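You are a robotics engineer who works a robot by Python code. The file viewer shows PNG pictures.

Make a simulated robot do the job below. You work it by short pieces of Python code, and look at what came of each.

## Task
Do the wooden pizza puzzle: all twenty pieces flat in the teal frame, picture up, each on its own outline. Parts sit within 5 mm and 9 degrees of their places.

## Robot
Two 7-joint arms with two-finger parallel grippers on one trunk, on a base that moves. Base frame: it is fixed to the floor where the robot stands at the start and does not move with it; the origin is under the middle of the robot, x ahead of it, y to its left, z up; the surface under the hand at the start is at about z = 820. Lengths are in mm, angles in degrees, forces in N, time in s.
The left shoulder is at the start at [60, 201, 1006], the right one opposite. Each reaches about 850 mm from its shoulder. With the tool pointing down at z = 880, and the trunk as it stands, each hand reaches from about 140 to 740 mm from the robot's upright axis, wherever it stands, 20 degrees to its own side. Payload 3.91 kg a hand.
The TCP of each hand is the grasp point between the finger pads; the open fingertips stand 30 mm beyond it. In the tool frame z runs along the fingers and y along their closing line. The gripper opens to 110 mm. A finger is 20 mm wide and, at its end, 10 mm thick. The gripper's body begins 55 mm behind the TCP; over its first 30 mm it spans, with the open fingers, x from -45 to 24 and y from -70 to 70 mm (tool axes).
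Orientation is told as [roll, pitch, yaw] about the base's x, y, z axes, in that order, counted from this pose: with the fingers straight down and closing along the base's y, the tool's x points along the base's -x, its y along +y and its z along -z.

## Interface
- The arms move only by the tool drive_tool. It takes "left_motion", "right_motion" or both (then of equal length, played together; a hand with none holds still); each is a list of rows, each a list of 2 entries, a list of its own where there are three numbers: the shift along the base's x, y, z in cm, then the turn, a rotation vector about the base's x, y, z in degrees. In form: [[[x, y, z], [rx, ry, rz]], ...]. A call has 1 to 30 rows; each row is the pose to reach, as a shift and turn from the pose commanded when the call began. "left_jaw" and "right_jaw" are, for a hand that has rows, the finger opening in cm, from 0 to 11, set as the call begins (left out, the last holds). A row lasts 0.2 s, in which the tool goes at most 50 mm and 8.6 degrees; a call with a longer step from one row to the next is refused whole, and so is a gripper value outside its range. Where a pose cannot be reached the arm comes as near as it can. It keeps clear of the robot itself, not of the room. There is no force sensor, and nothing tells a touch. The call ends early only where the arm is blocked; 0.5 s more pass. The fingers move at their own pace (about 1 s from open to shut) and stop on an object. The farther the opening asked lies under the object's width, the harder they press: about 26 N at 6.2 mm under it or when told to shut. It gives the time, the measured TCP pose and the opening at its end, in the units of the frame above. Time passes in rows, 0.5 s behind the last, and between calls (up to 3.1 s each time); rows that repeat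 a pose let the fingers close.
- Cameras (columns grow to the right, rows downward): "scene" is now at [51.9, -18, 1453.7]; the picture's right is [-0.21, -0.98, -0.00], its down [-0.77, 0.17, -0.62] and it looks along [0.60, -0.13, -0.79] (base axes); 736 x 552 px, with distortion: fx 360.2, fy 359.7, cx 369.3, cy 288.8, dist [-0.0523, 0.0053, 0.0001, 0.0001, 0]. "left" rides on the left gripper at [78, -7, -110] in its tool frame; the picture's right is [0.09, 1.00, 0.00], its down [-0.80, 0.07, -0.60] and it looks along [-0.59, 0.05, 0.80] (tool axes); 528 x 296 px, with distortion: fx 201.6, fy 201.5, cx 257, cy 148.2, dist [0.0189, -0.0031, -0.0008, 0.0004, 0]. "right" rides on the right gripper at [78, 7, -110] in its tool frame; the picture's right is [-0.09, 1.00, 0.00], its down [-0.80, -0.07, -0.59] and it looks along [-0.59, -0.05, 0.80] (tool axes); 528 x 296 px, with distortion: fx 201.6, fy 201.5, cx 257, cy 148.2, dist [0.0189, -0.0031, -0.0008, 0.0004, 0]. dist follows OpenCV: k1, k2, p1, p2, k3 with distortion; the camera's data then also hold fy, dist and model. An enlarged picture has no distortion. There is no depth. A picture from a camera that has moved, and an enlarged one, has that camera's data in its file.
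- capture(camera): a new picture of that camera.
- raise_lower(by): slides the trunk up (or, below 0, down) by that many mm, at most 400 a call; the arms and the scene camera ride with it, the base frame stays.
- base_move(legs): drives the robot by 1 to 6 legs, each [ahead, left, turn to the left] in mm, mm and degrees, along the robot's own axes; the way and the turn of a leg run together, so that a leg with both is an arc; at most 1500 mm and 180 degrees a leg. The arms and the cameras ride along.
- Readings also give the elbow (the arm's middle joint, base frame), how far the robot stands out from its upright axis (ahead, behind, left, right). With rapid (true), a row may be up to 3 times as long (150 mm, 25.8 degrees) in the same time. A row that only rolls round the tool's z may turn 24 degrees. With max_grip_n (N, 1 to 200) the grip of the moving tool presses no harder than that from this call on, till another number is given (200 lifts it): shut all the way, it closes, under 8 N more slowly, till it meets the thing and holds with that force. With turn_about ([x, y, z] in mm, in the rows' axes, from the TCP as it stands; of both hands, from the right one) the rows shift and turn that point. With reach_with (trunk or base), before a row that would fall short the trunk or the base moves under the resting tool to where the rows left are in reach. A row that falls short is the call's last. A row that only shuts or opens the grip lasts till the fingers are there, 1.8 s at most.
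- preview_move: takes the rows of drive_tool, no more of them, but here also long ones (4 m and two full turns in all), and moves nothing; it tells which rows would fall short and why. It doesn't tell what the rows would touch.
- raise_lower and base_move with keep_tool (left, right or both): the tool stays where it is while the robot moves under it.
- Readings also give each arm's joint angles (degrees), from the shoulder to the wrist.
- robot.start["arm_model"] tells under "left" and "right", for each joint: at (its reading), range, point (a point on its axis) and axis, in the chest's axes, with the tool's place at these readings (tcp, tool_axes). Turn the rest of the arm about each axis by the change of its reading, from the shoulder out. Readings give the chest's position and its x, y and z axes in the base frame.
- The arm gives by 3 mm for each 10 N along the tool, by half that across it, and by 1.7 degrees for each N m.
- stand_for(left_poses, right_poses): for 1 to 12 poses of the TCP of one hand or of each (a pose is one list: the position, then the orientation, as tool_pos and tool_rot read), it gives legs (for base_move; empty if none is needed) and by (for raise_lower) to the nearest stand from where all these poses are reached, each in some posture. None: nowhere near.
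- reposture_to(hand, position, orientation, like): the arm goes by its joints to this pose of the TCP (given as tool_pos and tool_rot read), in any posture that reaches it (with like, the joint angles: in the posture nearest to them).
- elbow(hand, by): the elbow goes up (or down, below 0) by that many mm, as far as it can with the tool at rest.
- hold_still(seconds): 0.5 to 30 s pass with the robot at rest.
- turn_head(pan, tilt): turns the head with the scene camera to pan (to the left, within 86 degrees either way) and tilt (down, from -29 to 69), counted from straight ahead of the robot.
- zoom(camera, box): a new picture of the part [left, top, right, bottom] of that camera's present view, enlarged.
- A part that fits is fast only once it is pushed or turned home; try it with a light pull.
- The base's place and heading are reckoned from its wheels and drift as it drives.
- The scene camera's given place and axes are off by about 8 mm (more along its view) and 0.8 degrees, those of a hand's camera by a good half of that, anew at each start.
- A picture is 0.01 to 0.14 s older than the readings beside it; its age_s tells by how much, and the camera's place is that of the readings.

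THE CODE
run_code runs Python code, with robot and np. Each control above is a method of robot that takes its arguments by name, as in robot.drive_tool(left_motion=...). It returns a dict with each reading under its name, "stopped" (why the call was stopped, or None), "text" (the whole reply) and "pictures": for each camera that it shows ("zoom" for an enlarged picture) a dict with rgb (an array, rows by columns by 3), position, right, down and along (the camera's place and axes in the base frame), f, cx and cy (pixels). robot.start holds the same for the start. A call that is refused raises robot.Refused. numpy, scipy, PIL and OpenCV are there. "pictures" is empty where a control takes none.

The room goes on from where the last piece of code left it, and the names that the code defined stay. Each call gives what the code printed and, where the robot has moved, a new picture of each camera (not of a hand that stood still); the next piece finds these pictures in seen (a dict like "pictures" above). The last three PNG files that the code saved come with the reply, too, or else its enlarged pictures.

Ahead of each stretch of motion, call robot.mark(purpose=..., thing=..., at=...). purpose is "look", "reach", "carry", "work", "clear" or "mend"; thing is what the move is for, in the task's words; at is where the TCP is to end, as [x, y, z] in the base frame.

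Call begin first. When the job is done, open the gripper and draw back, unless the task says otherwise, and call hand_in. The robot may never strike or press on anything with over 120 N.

Request:
begin()

```text
The code runs in /workdir/runs/start0.
time: 0.0
left_tool_pos: [437.3, 82.9, 1064.0]
left_tool_rot: [0.0, 0.1, 0.0]
left_grip_width: 109.9
left_joint angles: [-31.6, 23.2, -4.6, 86.2, -16.2, 80.5, 31.3]
left_elbow: [170.7, 240.8, 1322.7]
right_tool_pos: [362.9, -257.1, 1093.0]
right_tool_rot: [0.0, 0.1, 0.0]
right_grip_width: 110.2
right_joint angles: [-11.8, -0.7, -3.0, 98.7, -19.9, 85.4, 11.1]
right_elbow: [55.2, -319.2, 1322.0]
trunk travel left (down, up): [-450.0, 140.0]
robot x, y, heading: [2.5, -1.5, 0.1]
stands out: [489.0, 287.0, 312.0, 385.0]
chest position: [2.4, -1.1, 1005.6]
chest axes: [[1.0, 0.0, -0.0014], [0.0, 1.0, 0.0004], [0.0014, -0.0004, 1.0]]
head pan, tilt: [-12.2, 51.8]
at 0 s; pictures: scene, right, left
```

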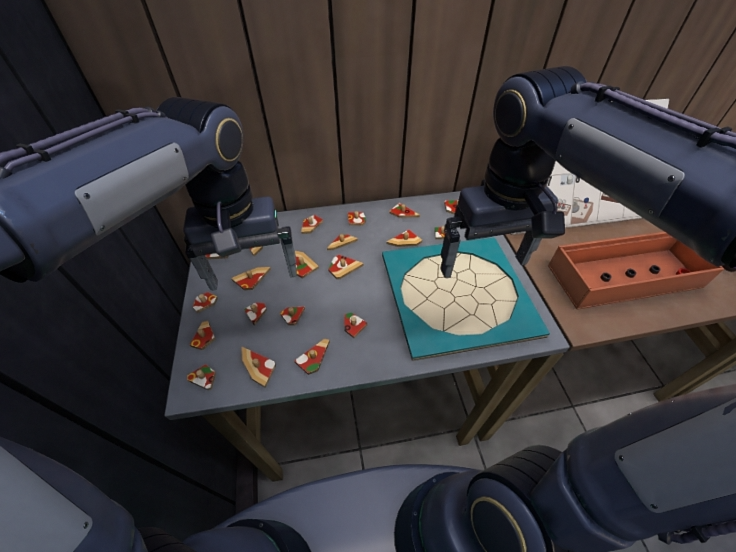

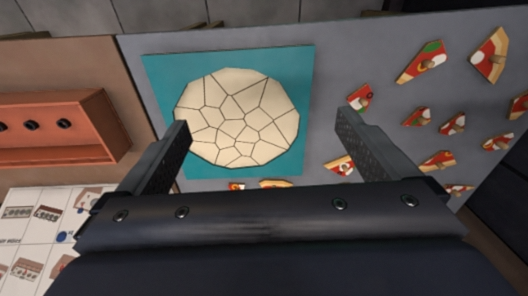

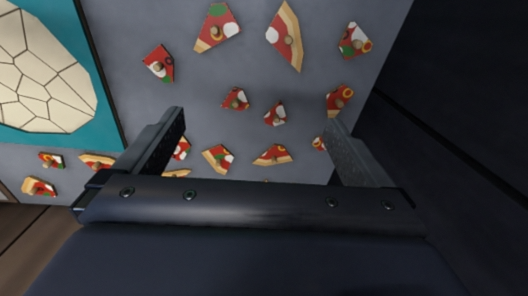

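```python
import time
print(robot.start.keys())
for k,v in robot.start['pictures'].items():
    print(k,{a:(b if a!='rgb' else b.shape) for a,b in v.items()})
print(robot.start['arm_model'])
r=robot.zoom(camera='scene',box=[375,225,560,365])
print(r['text'])
print({a:(b if a!='rgb' else b.shape) for a,b in r['pictures']['zoom'].items()})
r2=robot.zoom(camera='scene',box=[170,260,380,410])
r3=robot.zoom(camera='scene',box=[280,180,480,300])
```

```text
dict_keys(['stopped', 'text', 'time', 'left_tool_pos', 'left_tool_rot', 'left_grip_width', 'left_joint angles', 'left_elbow', 'right_tool_pos', 'right_tool_rot', 'right_grip_width', 'right_joint angles', 'right_elbow', 'trunk travel left (down, up)', 'robot x, y, heading', 'stands out', 'chest position', 'chest axes', 'head pan, tilt', 'pictures', 'arm_model'])
scene {'position': array([  51.9,  -18. , 1453.7]), 'right': array([-2.119e-01, -9.773e-01, -1.000e-04]), 'down': array([-0.7692,  0.1669, -0.6168]), 'along': array([ 0.6028, -0.1306, -0.7871]), 'f': 360.2, 'cx': 369.3, 'cy': 288.8, 'fy': 359.7, 'dist': array([-0.0523,  0.0053,  0.0001,  0.0001,  0.    ]), 'model': 'radial', 'age_s': 0.036, 'rgb': (552, 736, 3)}
right {'position': array([ 283.3, -251.1, 1202.7]), 'right': array([0.0876, 0.9961, 0.0015]), 'down': array([ 0.8007, -0.0713,  0.5948]), 'along': array([ 0.5925, -0.051 , -0.8039]), 'f': 201.6, 'cx': 257.0, 'cy': 148.2, 'fy': 201.5, 'dist': array([ 0.0189, -0.0031, -0.0008,  0.0004,  0.    ]), 'model': 'radial', 'age_s': 0.048, 'rgb': (296, 528, 3)}
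left {'position': array([ 359.9,   75.3, 1174.6]), 'right': array([-0.0873,  0.9962,  0.001 ]), 'down': array([0.8013, 0.0696, 0.5942]), 'along': array([ 0.5919,  0.0525, -0.8044]), 'f': 201.6, 'cx': 257.0, 'cy': 148.2, 'fy': 201.5, 'dist': array([ 0.0189, -0.0031, -0.0008,  0.0004,  0.    ]), 'model': 'radial', 'age_s': 0.036, 'rgb': (296, 528, 3)}
{'left': {'at': [-31.56, 23.21, -4.56, 86.2, -16.2, 80.47, 31.31], 'range': [[-129.0, 129.0], [-84.0, 118.0], [-147.0, 147.0], [2.0, 152.0], [-164.0, 164.0], [-115.0, 115.0], [-172.0, 172.0]], 'point': [[58.8, 146.6, -150.9], [58.6, 201.8, 0.2], [92.5, 214.2, 95.0], [171.7, 243.0, 316.1], [255.8, 191.8, 299.7], [434.6, 83.1, 264.9], [434.8, 83.1, 194.9]], 'axis': [[-0.0013, 0.3433, 0.9392], [0.5239, 0.8003, -0.2918], [-0.3345, -0.1218, -0.9345], [0.46, 0.8444, -0.2747], [-0.8429, 0.5125, 0.164], [0.5196, 0.8544, 0.0006], [-0.0018, 0.0004, 1.0]], 'slides': [False, False, False, False, False, False, False], 'tcp': [435.0, 83.0, 59.9], 'tool_axes': [[-1.0, -0.0001, -0.0018], [-0.0001, 1.0, -0.0004], [0.0018, -0.0004, -1.0]]}, 'right': {'at': [-11.83, -0.67, -2.95, 98.74, -19.9, 85.42, 11.09], 'range': [[-129.0, 129.0], [-84.0, 118.0], [-147.0, 147.0], [2.0, 152.0], [-164.0, 164.0], [-115.0, 115.0], [-172.0, 172.0]], 'point': [[58.8, -145.9, -150.8], [58.6, -201.0, 0.4], [57.3, -235.9, 95.6], [54.3, -317.5, 317.7], [152.0, -298.3, 309.8], [359.6, -257.7, 293.3], [359.7, -257.7, 223.3]], 'axis': [[0.0013, 0.3425, -0.9395], [-0.2054, 0.9196, 0.3349], [-0.0127, -0.3447, 0.9386], [-0.1548, 0.9281, 0.3387], [0.9784, 0.1917, -0.0782], [-0.1923, 0.9813, -0.0006], [0.0017, -0.0003, -1.0]], 'slides': [False, False, False, False, False, False, False], 'tcp': [359.9, -257.7, 88.3], 'tool_axes': [[-1.0, 0.0, -0.0017], [0.0, 1.0, -0.0003], [0.0017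, -0.0003, -1.0]]}}
3.86 times; it has an f, cx and cy of its own
{'position': array([  51.9,  -18. , 1453.7]), 'right': array([-2.119e-01, -9.773e-01, -1.000e-04]), 'down': array([-0.7692,  0.1669, -0.6168]), 'along': array([ 0.6028, -0.1306, -0.7871]), 'f': 1390.6, 'cx': -17.5, 'cy': 250.5, 'age_s': 0.036, 'rgb': (550, 736, 3)}
at 0 s; pictures: 002_zoom.png, 003_zoom.png, 004_zoom.png
```

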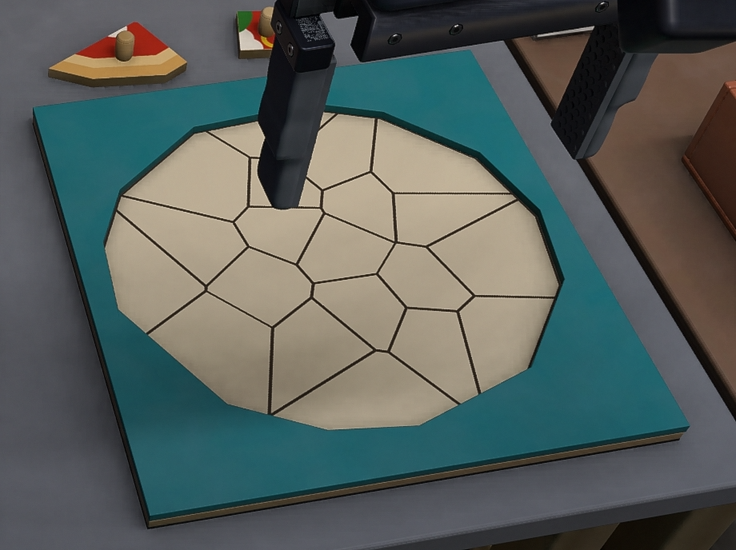

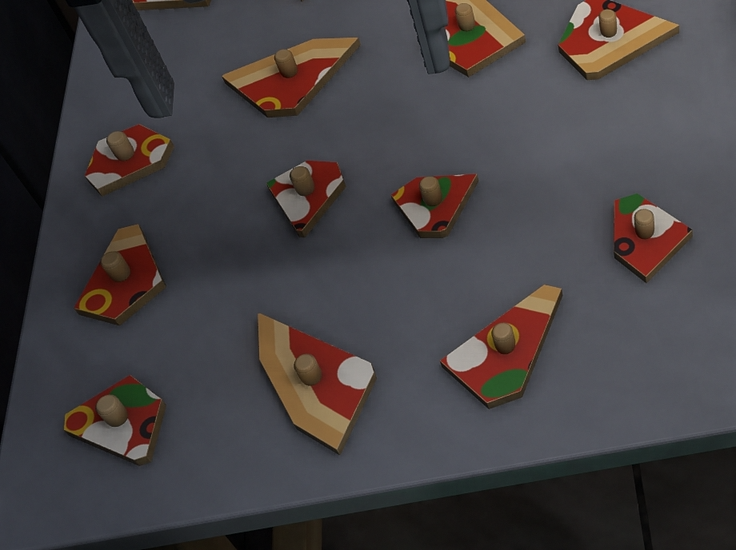

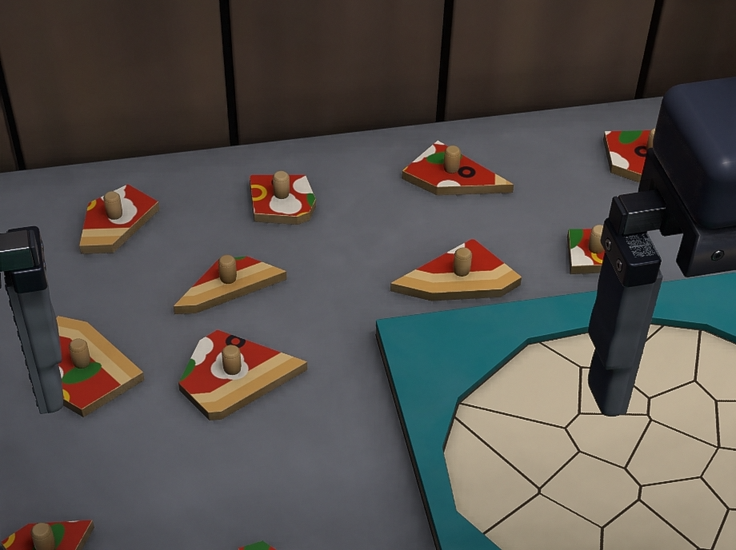

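```python
import cv2, pickle
from PIL import Image
from scipy.spatial.transform import Rotation as Rot
def camR(p): return np.stack([p['right'],p['down'],p['along']]).astype(float)
def orthoR(R):
    u,s,vt=np.linalg.svd(R); return u@vt
def proj(p,X):
    X=np.asarray(X,float); R=orthoR(camR(p)); c=(X-p['position'])@R.T
    x=c[...,0]/c[...,2]; y=c[...,1]/c[...,2]
    if 'dist' in p and p['dist'] is not None:
        k1,k2,p1,p2,k3=p['dist']; r2=x*x+y*y; d=1+k1*r2+k2*r2*r2+k3*r2**3
        x,y=x*d+2*p1*x*y+p2*(r2+2*x*x), y*d+p1*(r2+2*y*y)+2*p2*x*y
    return np.stack([p['f']*x+p['cx'],p.get('fy',p['f'])*y+p['cy']],-1)
def ray(p,uv):
    uv=np.asarray(uv,float); x=(uv[...,0]-p['cx'])/p['f']; y=(uv[...,1]-p['cy'])/p.get('fy',p['f'])
    if 'dist' in p and p['dist'] is not None:
        k1,k2,p1,p2,k3=p['dist']; x0,y0=x.copy(),y.copy()
        for i in range(20):
            r2=x*x+y*y; d=1+k1*r2+k2*r2*r2+k3*r2**3
            x=(x0-2*p1*x*y-p2*(r2+2*x*x))/d; y=(y0-p1*(r2+2*y*y)-2*p2*x*y)/d
    return np.stack([x,y,np.ones_like(x)],-1)@orthoR(camR(p))
def back(p,uv,z):
    d=ray(p,uv); t=(z-p['position'][2])/d[...,2]
    return p['position']+d*t[...,None]
def tiles(cam,box,w,h,ov=8):
    out=[]
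    nx=max(1,int(np.ceil((box[2]-box[0]-ov)/(w-ov)))); ny=max(1,int(np.ceil((box[3]-box[1]-ov)/(h-ov))))
    for y in np.linspace(box[1],box[3]-h,ny):
        for x in np.linspace(box[0],box[2]-w,nx):
            out.append(robot.zoom(camera=cam,box=[int(x),int(y),int(x)+w,int(y)+h])['pictures']['zoom'])
    return out
def ortho(pics,z,xr,yr,s):
    # image: rows = x decreasing, cols = y decreasing ; s px per mm
    xs=xr[1]-(np.arange(int((xr[1]-xr[0])*s))+0.5)/s; ys=yr[1]-(np.arange(int((yr[1]-yr[0])*s))+0.5)/s
    X=np.stack(list(np.meshgrid(xs,ys,indexing='ij'))+[np.full((len(xs),len(ys)),float(z))],-1)
    out=np.zeros(X.shape,np.uint8); best=np.zeros(X.shape[:2])
    for p in pics:
        uv=proj(p,X).astype(np.float32); H,W=p['rgb'].shape[:2]
        m=np.minimum(np.minimum(uv[...,0],W-1-uv[...,0]),np.minimum(uv[...,1],H-1-uv[...,1]))
        m[((X-p['position'])@p['along'])<=0]=-1
        im=cv2.remap(np.ascontiguousarray(p['rgb']),uv[...,0],uv[...,1],cv2.INTER_LINEAR)
        k=m>best; out[k]=im[k]; best[k]=m[k]
    return out
def save(n,im): Image.fromarray(im).save(n)
S0=tiles('scene',[160,185,570,420],122,92)
L0=tiles('left',[0,0,410,215],88,49,5)
R0=tiles('right',[125,10,528,205],88,49,5)
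print(len(S0),len(L0),len(R0),S0[0]['rgb'].shape,L0[0]['rgb'].shape,S0[0]['f'],L0[0]['f'])
pickle.dump((S0,L0,R0),open('t0.pkl','wb'))
save('s.png',ortho(S0,828,(230,830),(-460,400),1.6))
save('l.png',ortho(L0,828,(230,830),(-460,400),1.6))
save('r.png',ortho(R0,828,(230,830),(-460,400),1.6))
```

```text
12 25 25 (550, 736, 3) (296, 528, 3) 2096.5 1226.6
at 0 s; pictures: s.png, l.png, r.png
```

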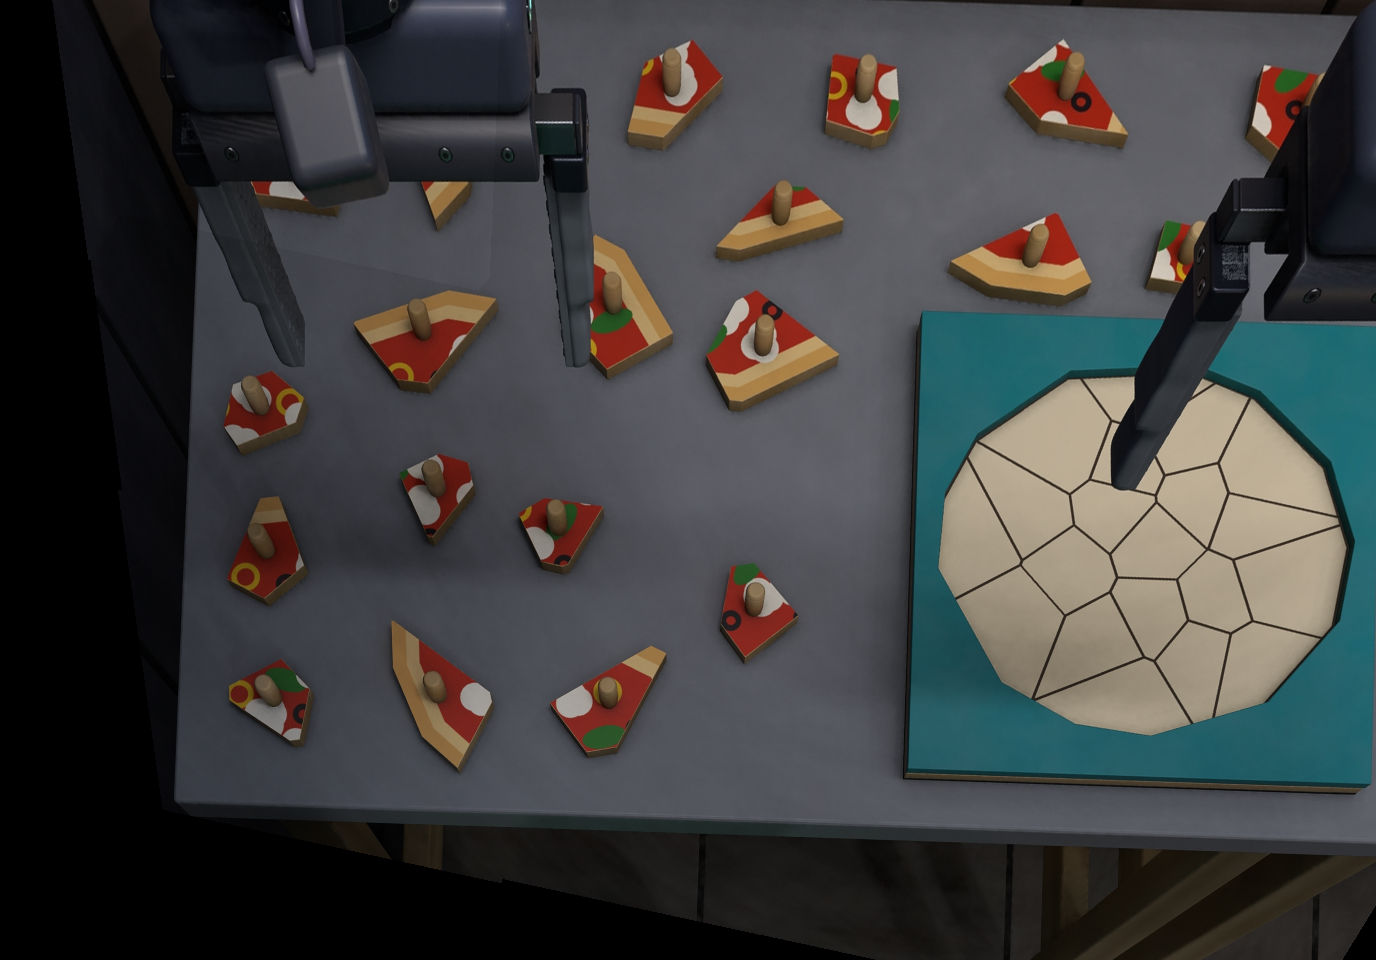

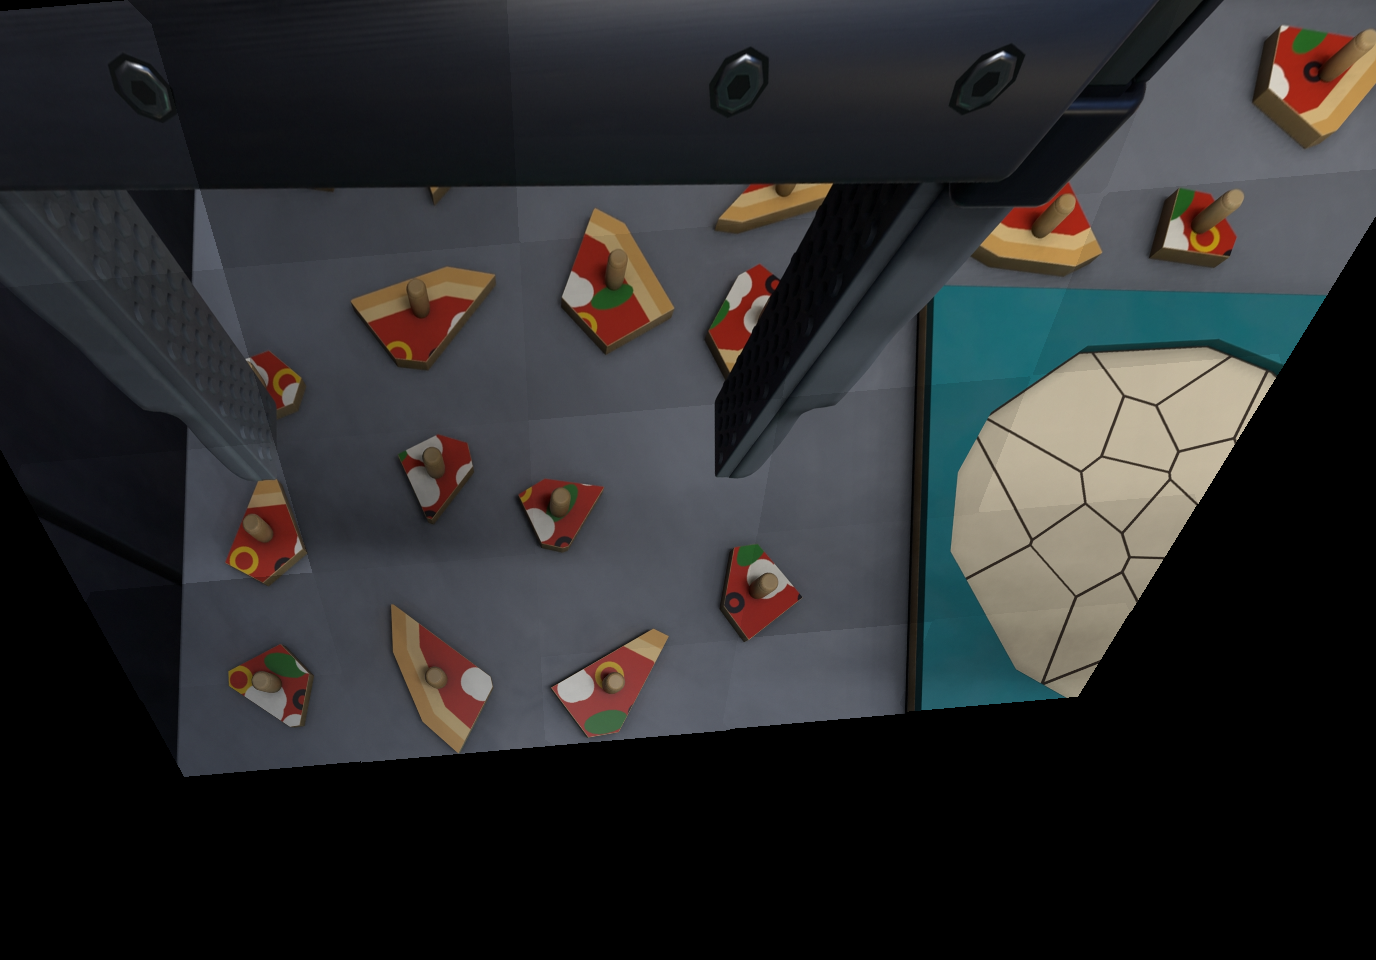

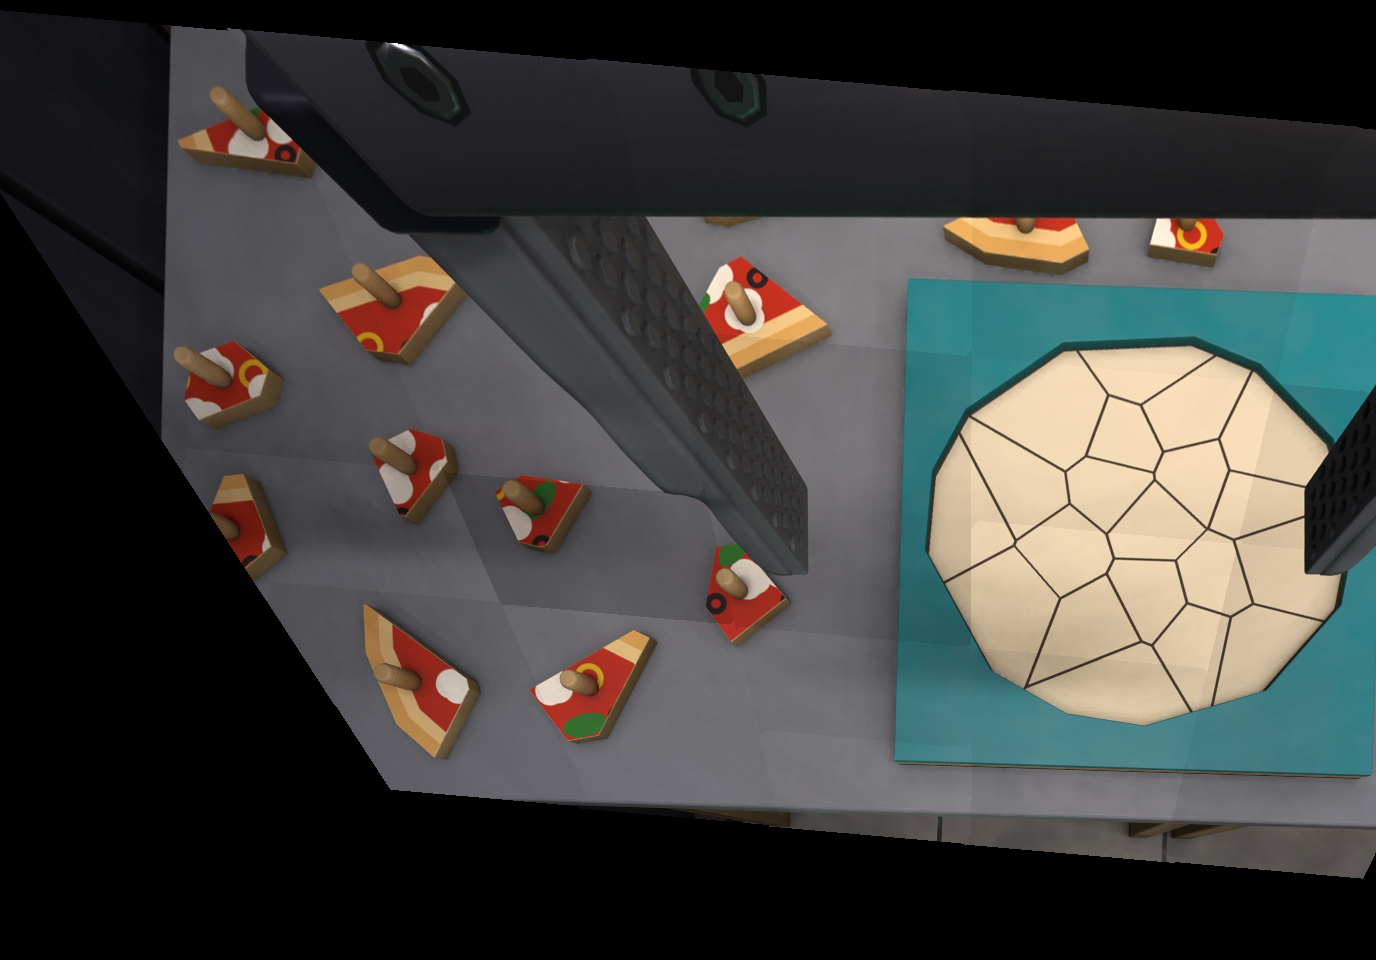

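```python
save('s.png',ortho(S0,826,(330,660),(-480,-150),3.2))
save('r.png',ortho(R0,826,(330,660),(-480,-150),3.2))
save('l.png',ortho(L0,826,(330,660),(-480,-150),3.2))
```

```text
at 0 s; pictures: s.png, r.png, l.png
```

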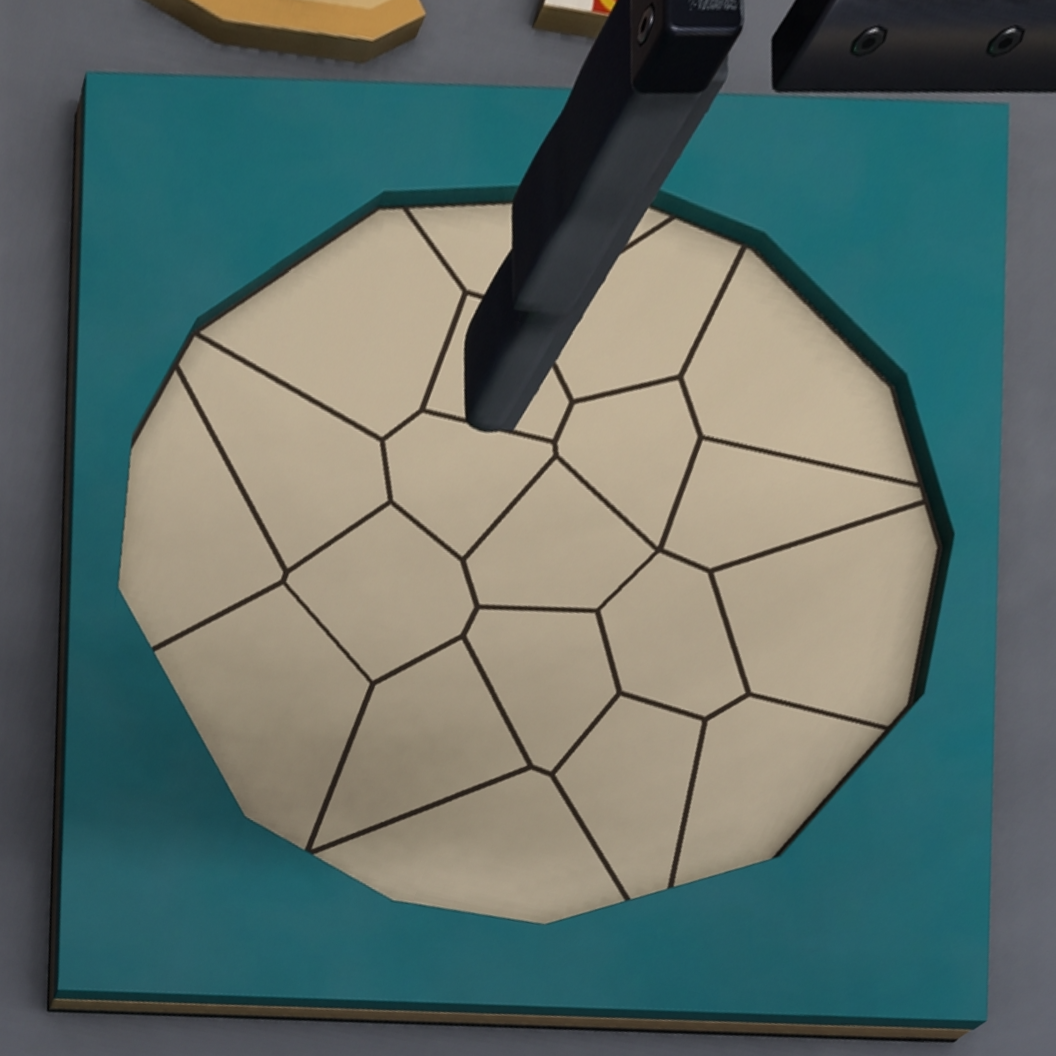

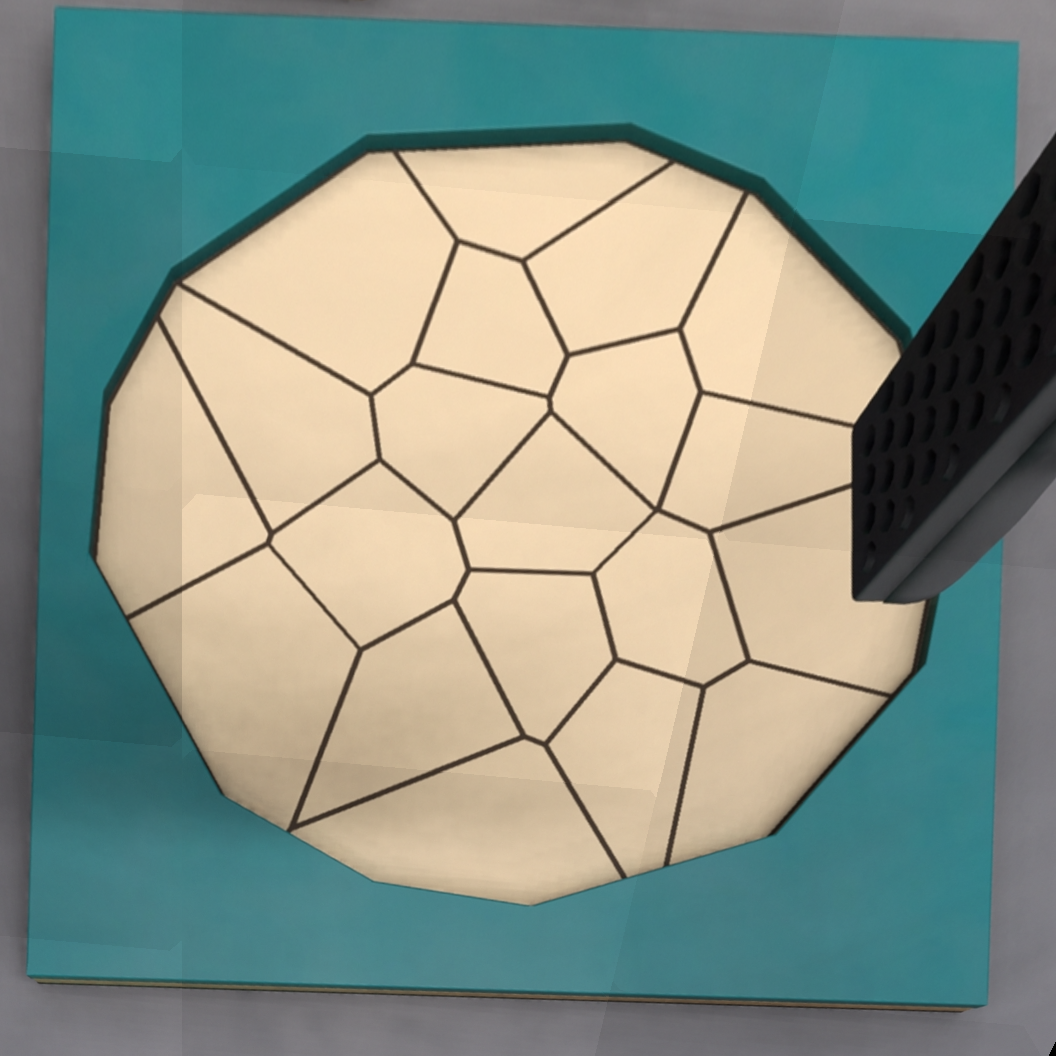

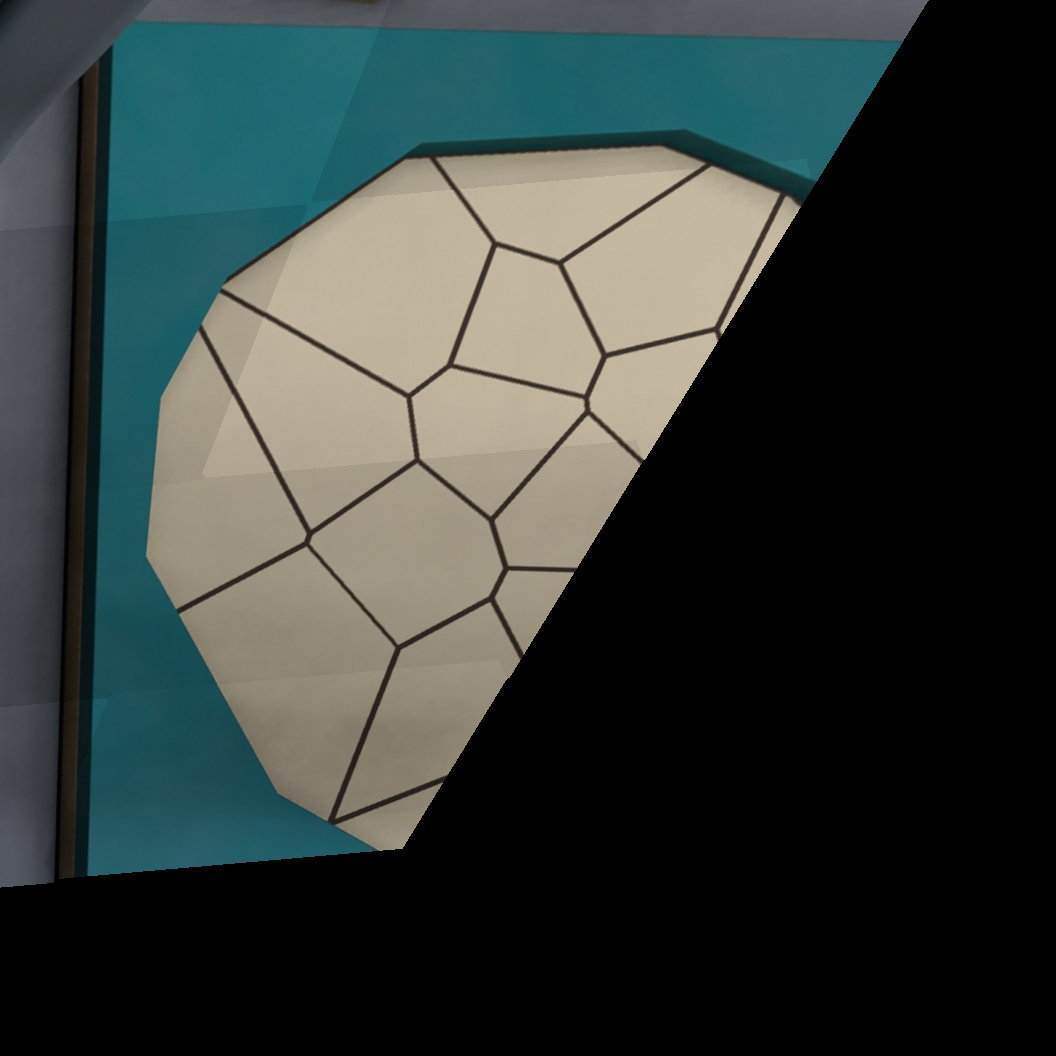

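```python
a=robot.zoom(camera='scene',box=[285,325,377,394])
b=robot.zoom(camera='right',box=[130,90,400,242])
c=robot.zoom(camera='left',box=[120,85,390,237])
```

```text
at 0 s; pictures: 067_zoom.png, 068_zoom.png, 069_zoom.png
```

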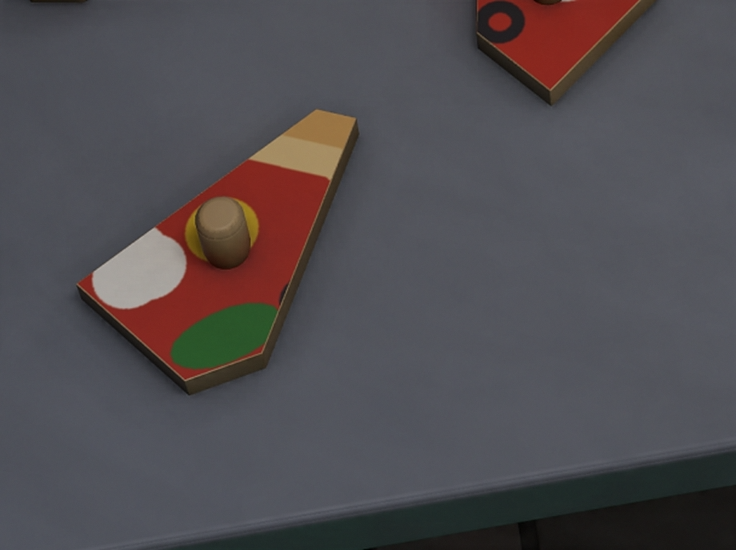

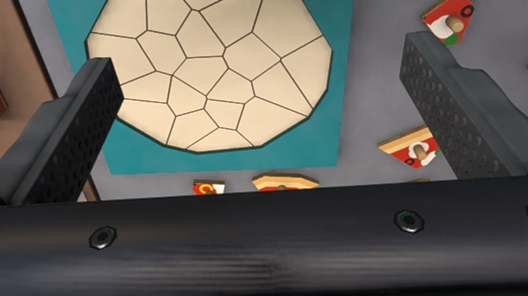

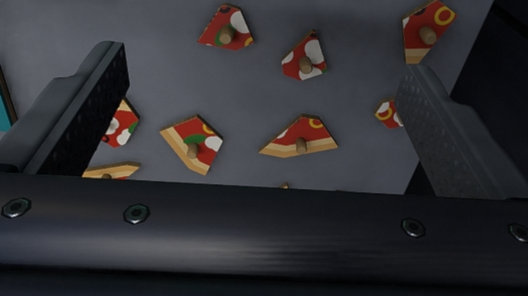

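```python
R_DOWN=np.diag([-1.,1,-1])
def toolR(rpy): return Rot.from_euler('xyz',rpy,degrees=True).as_matrix()@R_DOWN
st=robot.start
for h in ('left','right'):
    p=st['pictures'][h]; Rt=toolR(st[h+'_tool_rot']); t=np.array(st[h+'_tool_pos'])
    print(h,Rt.T@(p['position']-t), (camR(p)@Rt).round(4))
FT={}
ims=[]
for h in ('left','right'):
    Rt=toolR(st[h+'_tool_rot']); t=np.array(st[h+'_tool_pos'])
    row=[]
    for sg in (-1,1):
        c=proj(st['pictures'][h],t+Rt@np.array([0,sg*57,22]))
        z=robot.zoom(camera=h,box=[int(c[0]-44),int(c[1]-24),int(c[0]+44),int(c[1]+25)])['pictures']['zoom']
        FT[h,sg]=z
        im=cv2.resize(np.clip((z['rgb']/255.)**0.6*255,0,255).astype(np.uint8),None,fx=1.5,fy=1.5,interpolation=cv2.INTER_CUBIC)
        for P in ([10,sg*55,30],[-10,sg*55,30],[10,sg*65,30],[10,sg*55,10],[-10,sg*55,10]):
            uv=(proj(z,t+Rt@np.array(P))+0.5)*1.5-0.5; cv2.circle(im,(int(round(uv[0])),int(round(uv[1]))),3,(255,0,0),1)
        row.append(im)
    ims.append(np.hstack(row))
save('f.png',np.vstack(ims))
```

```text
left [  77.59291543   -7.6        -110.46474313] [[ 8.730e-02  9.962e-01 -8.000e-04]
 [-8.003e-01  6.960e-02 -5.956e-01]
 [-5.933e-01  5.250e-02  8.034e-01]]
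right [  79.79134128    6.         -109.56090478] [[-0.0876  0.9961 -0.0017]
 [-0.7997 -0.0713 -0.5962]
 [-0.5939 -0.051   0.8029]]
at 0 s; pictures: f.png
```

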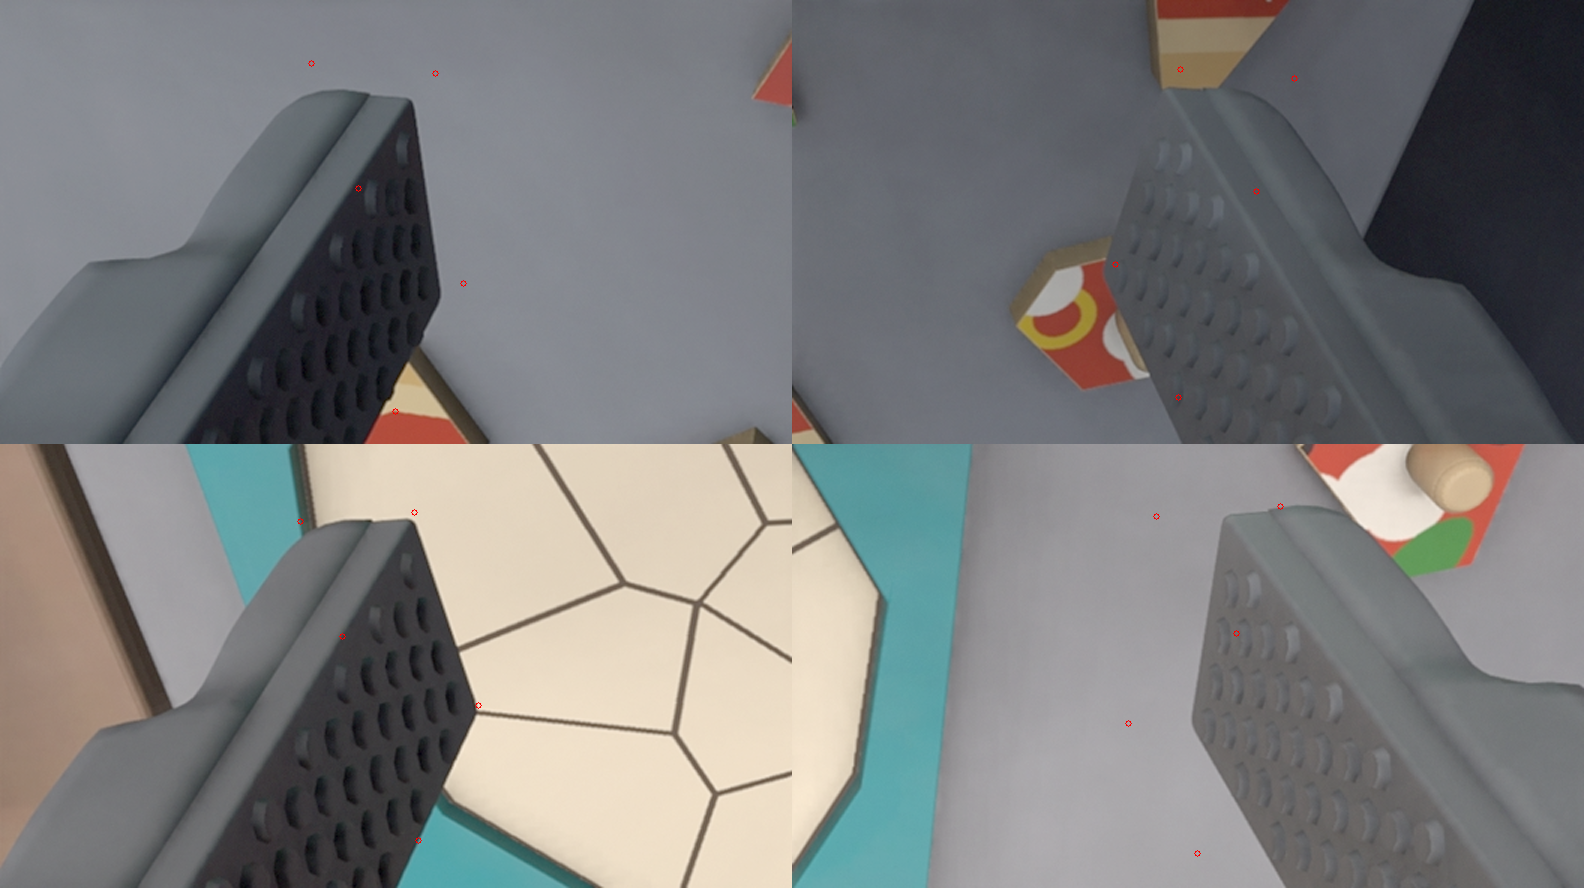

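```python
from scipy.optimize import least_squares
from scipy.ndimage import map_coordinates, gaussian_filter1d
Vpx=dict(a=(457,241),b=(524,261),c=(568,354),d=(680,329),e=(700,392),f=(657,510),g=(711,531),h=(749,661),i=(704,687),j=(615,660),k=(594,573),l=(469,570),m=(455,600),n=(360,649),o=(269,544),o2=(272,533),p=(380,460),q=(371,394),r=(413,363),s=(549,397),t=(551,411),u=(455,520),v=(525,736),w=(546,744),
 B1=(396,152),B2=(676,160),B3=(746,192),B4=(932,442),B5=(937,460),B6=(892,695),B7=(666,868),B8=(625,879),B9=(291,828),B10=(127,618),B11=(158,317),B12=(178,284),
 C1=(370,152),C2=(628,141),C3=(756,196),C4=(900,341),C5=(950,505),C6=(915,668),C7=(770,835),C8=(530,907),C9=(375,884),C10=(225,797),C11=(96,556),C12=(109,403),C13=(178,284))
def px2w(uv,xr=(330,660),yr=(-480,-150),s=3.2): 
    uv=np.asarray(uv,float); return np.stack([xr[1]-(uv[...,1]+0.5)/s,yr[1]-(uv[...,0]+0.5)/s],-1)
V0={k:px2w(v) for k,v in Vpx.items()}
CELLS={1:'B1 C2 B2 b a',2:'b B2 B3 d c',3:'d B3 C3 C4 B4 e',4:'e B4 B5 g f',5:'g B5 C5 C6 B6 h',6:'h B6 C7 B7 i',7:'i B7 B8 w j',8:'w B8 C8 C9 B9 v',9:'v B9 n m',10:'n B9 C10 B10 o',11:'o B10 C11 C12 B11 o2',12:'o2 B11 B12 q p',13:'q B12 C1 B1 a r',14:'a b c s r',15:'c d e f t s',16:'f g h i j k',17:'j w v m l k',18:'m n o o2 p u l',19:'p q r s t u',20:'t f k l u'}
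CELLS={k:v.split() for k,v in CELLS.items()}
EDG=sorted({tuple(sorted((c[i],c[i-1]))) for c in CELLS.values() for i in range(len(c)) if not(c[i][0] in 'BC' and c[i-1][0] in 'BC')})
print(len(EDG))
class View:
    def __init__(s,pics,cam,name=''):
        s.pics=pics; s.cam=cam; s.name=name
        s.R0=orthoR(camR(pics[0])); s.t0=np.array(pics[0]['position'],float); s.R=s.R0.copy(); s.t=s.t0.copy()
        s.f=[p['rgb'].astype(np.float32) for p in pics]
    def norm(s,X):
        c=(np.asarray(X,float)-s.t)@s.R.T; return c[...,:2]/c[...,2:]
    def back(s,n,z):
        n=np.asarray(n,float); d=np.concatenate([n,np.ones(n.shape[:-1]+(1,))],-1)@s.R
        return s.t+d*((z-s.t[2])/d[...,2])[...,None]
    def cur(s): return [dict(p,position=s.t,right=s.R[0],down=s.R[1],along=s.R[2]) for p in s.pics]
    def prof(s,X):
        # X (N,M,3) -> rgb (N,M,3), ok(N); one tile per profile
        n=s.norm(X); best=np.full(len(X),0.5); out=np.zeros(X.shape,np.float32); ok=np.zeros(len(X),bool)
        for p,f in zip(s.pics,s.f):
            uv=n*p['f']+[p['cx'],p['cy']]; H,W=f.shape[:2]
            m=np.minimum(np.minimum(uv[...,0],W-1-uv[...,0]),np.minimum(uv[...,1],H-1-uv[...,1])).min(1)
            m=np.where(m>0.5,np.minimum(m,15)/15+p['f']/20.,-1)
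            k=m>best
            if k.any():
                u=uv[k]; out[k]=np.stack([map_coordinates(f[...,c],[u[...,1],u[...,0]],order=1) for c in range(3)],-1); best[k]=m[k]; ok|=k
        return out,ok
    def ortho(s,z,xr,yr,sc): return ortho(s.cur(),z,xr,yr,sc)
def xyz(P,z): P=np.asarray(P,float); return np.concatenate([P,np.full(P.shape[:-1]+(1,),float(z))],-1)
def darkline(v,P,Q,z,w=2.5,end=2.5,step=1.0):
    L=np.linalg.norm(Q-P)
    if L<2*end+1: return np.zeros((0,2))
    d=(Q-P)/L; nn=np.array([-d[1],d[0]]); ss=np.arange(end,L-end,step); tt=np.arange(-w,w+.01,0.1)
    X=xyz(P+ss[:,None,None]*d+tt[None,:,None]*nn,z)
    I,ok=v.prof(X); g=I.mean(-1); out=[]
    for i in np.where(ok)[0]:
        a=g[i]; bg=min(a[:3].mean(),a[-3:].mean()); hi=max(a[:3].mean(),a[-3:].mean())
        if bg<90 or bg<0.85*hi or a.min()>0.7*bg: continue
        wgt=np.clip(bg-a-0.25*(bg-a.min()),0,None); c=(wgt*tt).sum()/wgt.sum()
        if np.sqrt((wgt*(tt-c)**2).sum()/wgt.sum())>0.7: continue
        out.append(P+ss[i]*d+c*nn)
    return v.norm(xyz(np.array(out),z)) if out else np.zeros((0,2))
vS=View(S0,'scene','S0'); vL=View(L0,'left','L0'); vR=View(R0,'right','R0')
man={vS:dict(a=(465,292),d=(681,377),h=(749,694),n=(373,683),q=(382,439),w=(553,774),f=(660,550)),
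     vL:dict(a=(495,243),d=(717,329),n=(399,647),q=(409,395),m=(492,599),o=(307,544))}
def fitpose(v,obs,X,prior=(8,0.014)):
    R0,t0=v.R.copy(),v.t.copy()
    def f(x):
        v.R=R0@Rot.from_rotvec(x[3:]).as_matrix().T; v.t=t0+x[:3]
        return np.r_[((v.norm(X)-obs)*1000).ravel(),x[:3]/prior[0]*.3,x[3:]/prior[1]*.3]
    r=least_squares(f,np.zeros(6),x_scale=[1,1,1,.002,.002,.002]); f(r.x); return r
for v,mm in man.items():
    obs=v.norm(xyz(px2w(list(mm.values())),826)); r=fitpose(v,obs,xyz([V0[k] for k in mm],826)); print(r.x.round(3),r.fun.round(2))
LO={}
for v in (vS,vL,vR):
    LO[v]={e:darkline(v,V0[e[0]],V0[e[1]],826) for e in EDG}
    print(v.name,sum(len(x) for x in LO[v].values()))
```

```text
43
[-1.1402e+01  1.0094e+01  1.6657e+01  2.0000e-03 -1.3000e-02  2.0000e-03] [ 0.04  0.12 -0.12 -0.14  0.25  0.13 -0.17  0.01  0.11 -0.12  0.08  0.06
 -0.21 -0.06 -0.43  0.38  0.62  0.05 -0.27  0.04]
[-5.1900e-01  1.3902e+01  5.9530e+00  6.0000e-03  1.0000e-03 -2.0000e-03] [ 0.31  0.03 -0.09 -0.12  0.7  -0.37  0.    0.03 -0.42  0.33 -0.49  0.11
 -0.02  0.52  0.22  0.12  0.03 -0.03]
S0 1332
L0 817
R0 1373
at 0 s; pictures: none, as the robot has not moved
```

```python
names=[k for k in V0 if k[0] not in 'C']
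def lres(P,Q,X): 
    d=(Q-P)/np.linalg.norm(Q-P); return (X[:,0]-P[0])*d[1]-(X[:,1]-P[1])*d[0]
def f(x):
    V={k:V0[k]+x[12+2*i:14+2*i] for i,k in enumerate(names)}
    out=[]
    for j,v in enumerate((vS,vL)):
        v.R=v.R0@Rot.from_rotvec(x[6*j+3:6*j+6]).as_matrix().T; v.t=v.t0+x[6*j:6*j+3]
    for v in (vS,vL,vR):
        for e,n in LO[v].items():
            if len(n): out.append(lres(V[e[0]],V[e[1]],v.back(n,826)[:,:2]))
    return np.r_[np.concatenate(out),x[12:]*0.02,x[:12]*np.tile([.01,.01,.01,5,5,5],2)]
r=least_squares(f,np.zeros(12+2*len(names)),x_scale=np.r_[np.tile([1,1,1,.002,.002,.002],2),np.ones(2*len(names))],loss='soft_l1',f_scale=.2)
res=f(r.x); print(r.x[:12].round(4),res.std(),np.abs(r.x[12:]).max())
V1=dict(V0); V1.update({k:V0[k]+r.x[12+2*i:14+2*i] for i,k in enumerate(names)})
save('s1.png',vS.ortho(829,(560,860),(-40,330),3.6))
save('s2.png',vS.ortho(829,(330,630),(-40,330),3.6))
save('s3.png',vS.ortho(829,(560,860),(-460,20),3.0))
```

```text
[-1.37677e+01  8.50400e+00  1.66405e+01  3.90000e-03 -1.50000e-02
  3.40000e-03 -9.80800e-01  1.40571e+01  8.54720e+00  9.00000e-03
  1.40000e-03 -1.80000e-03] 0.0451382434742337 0.8712382781594769
at 0 s; pictures: s1.png, s2.png, s3.png
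```

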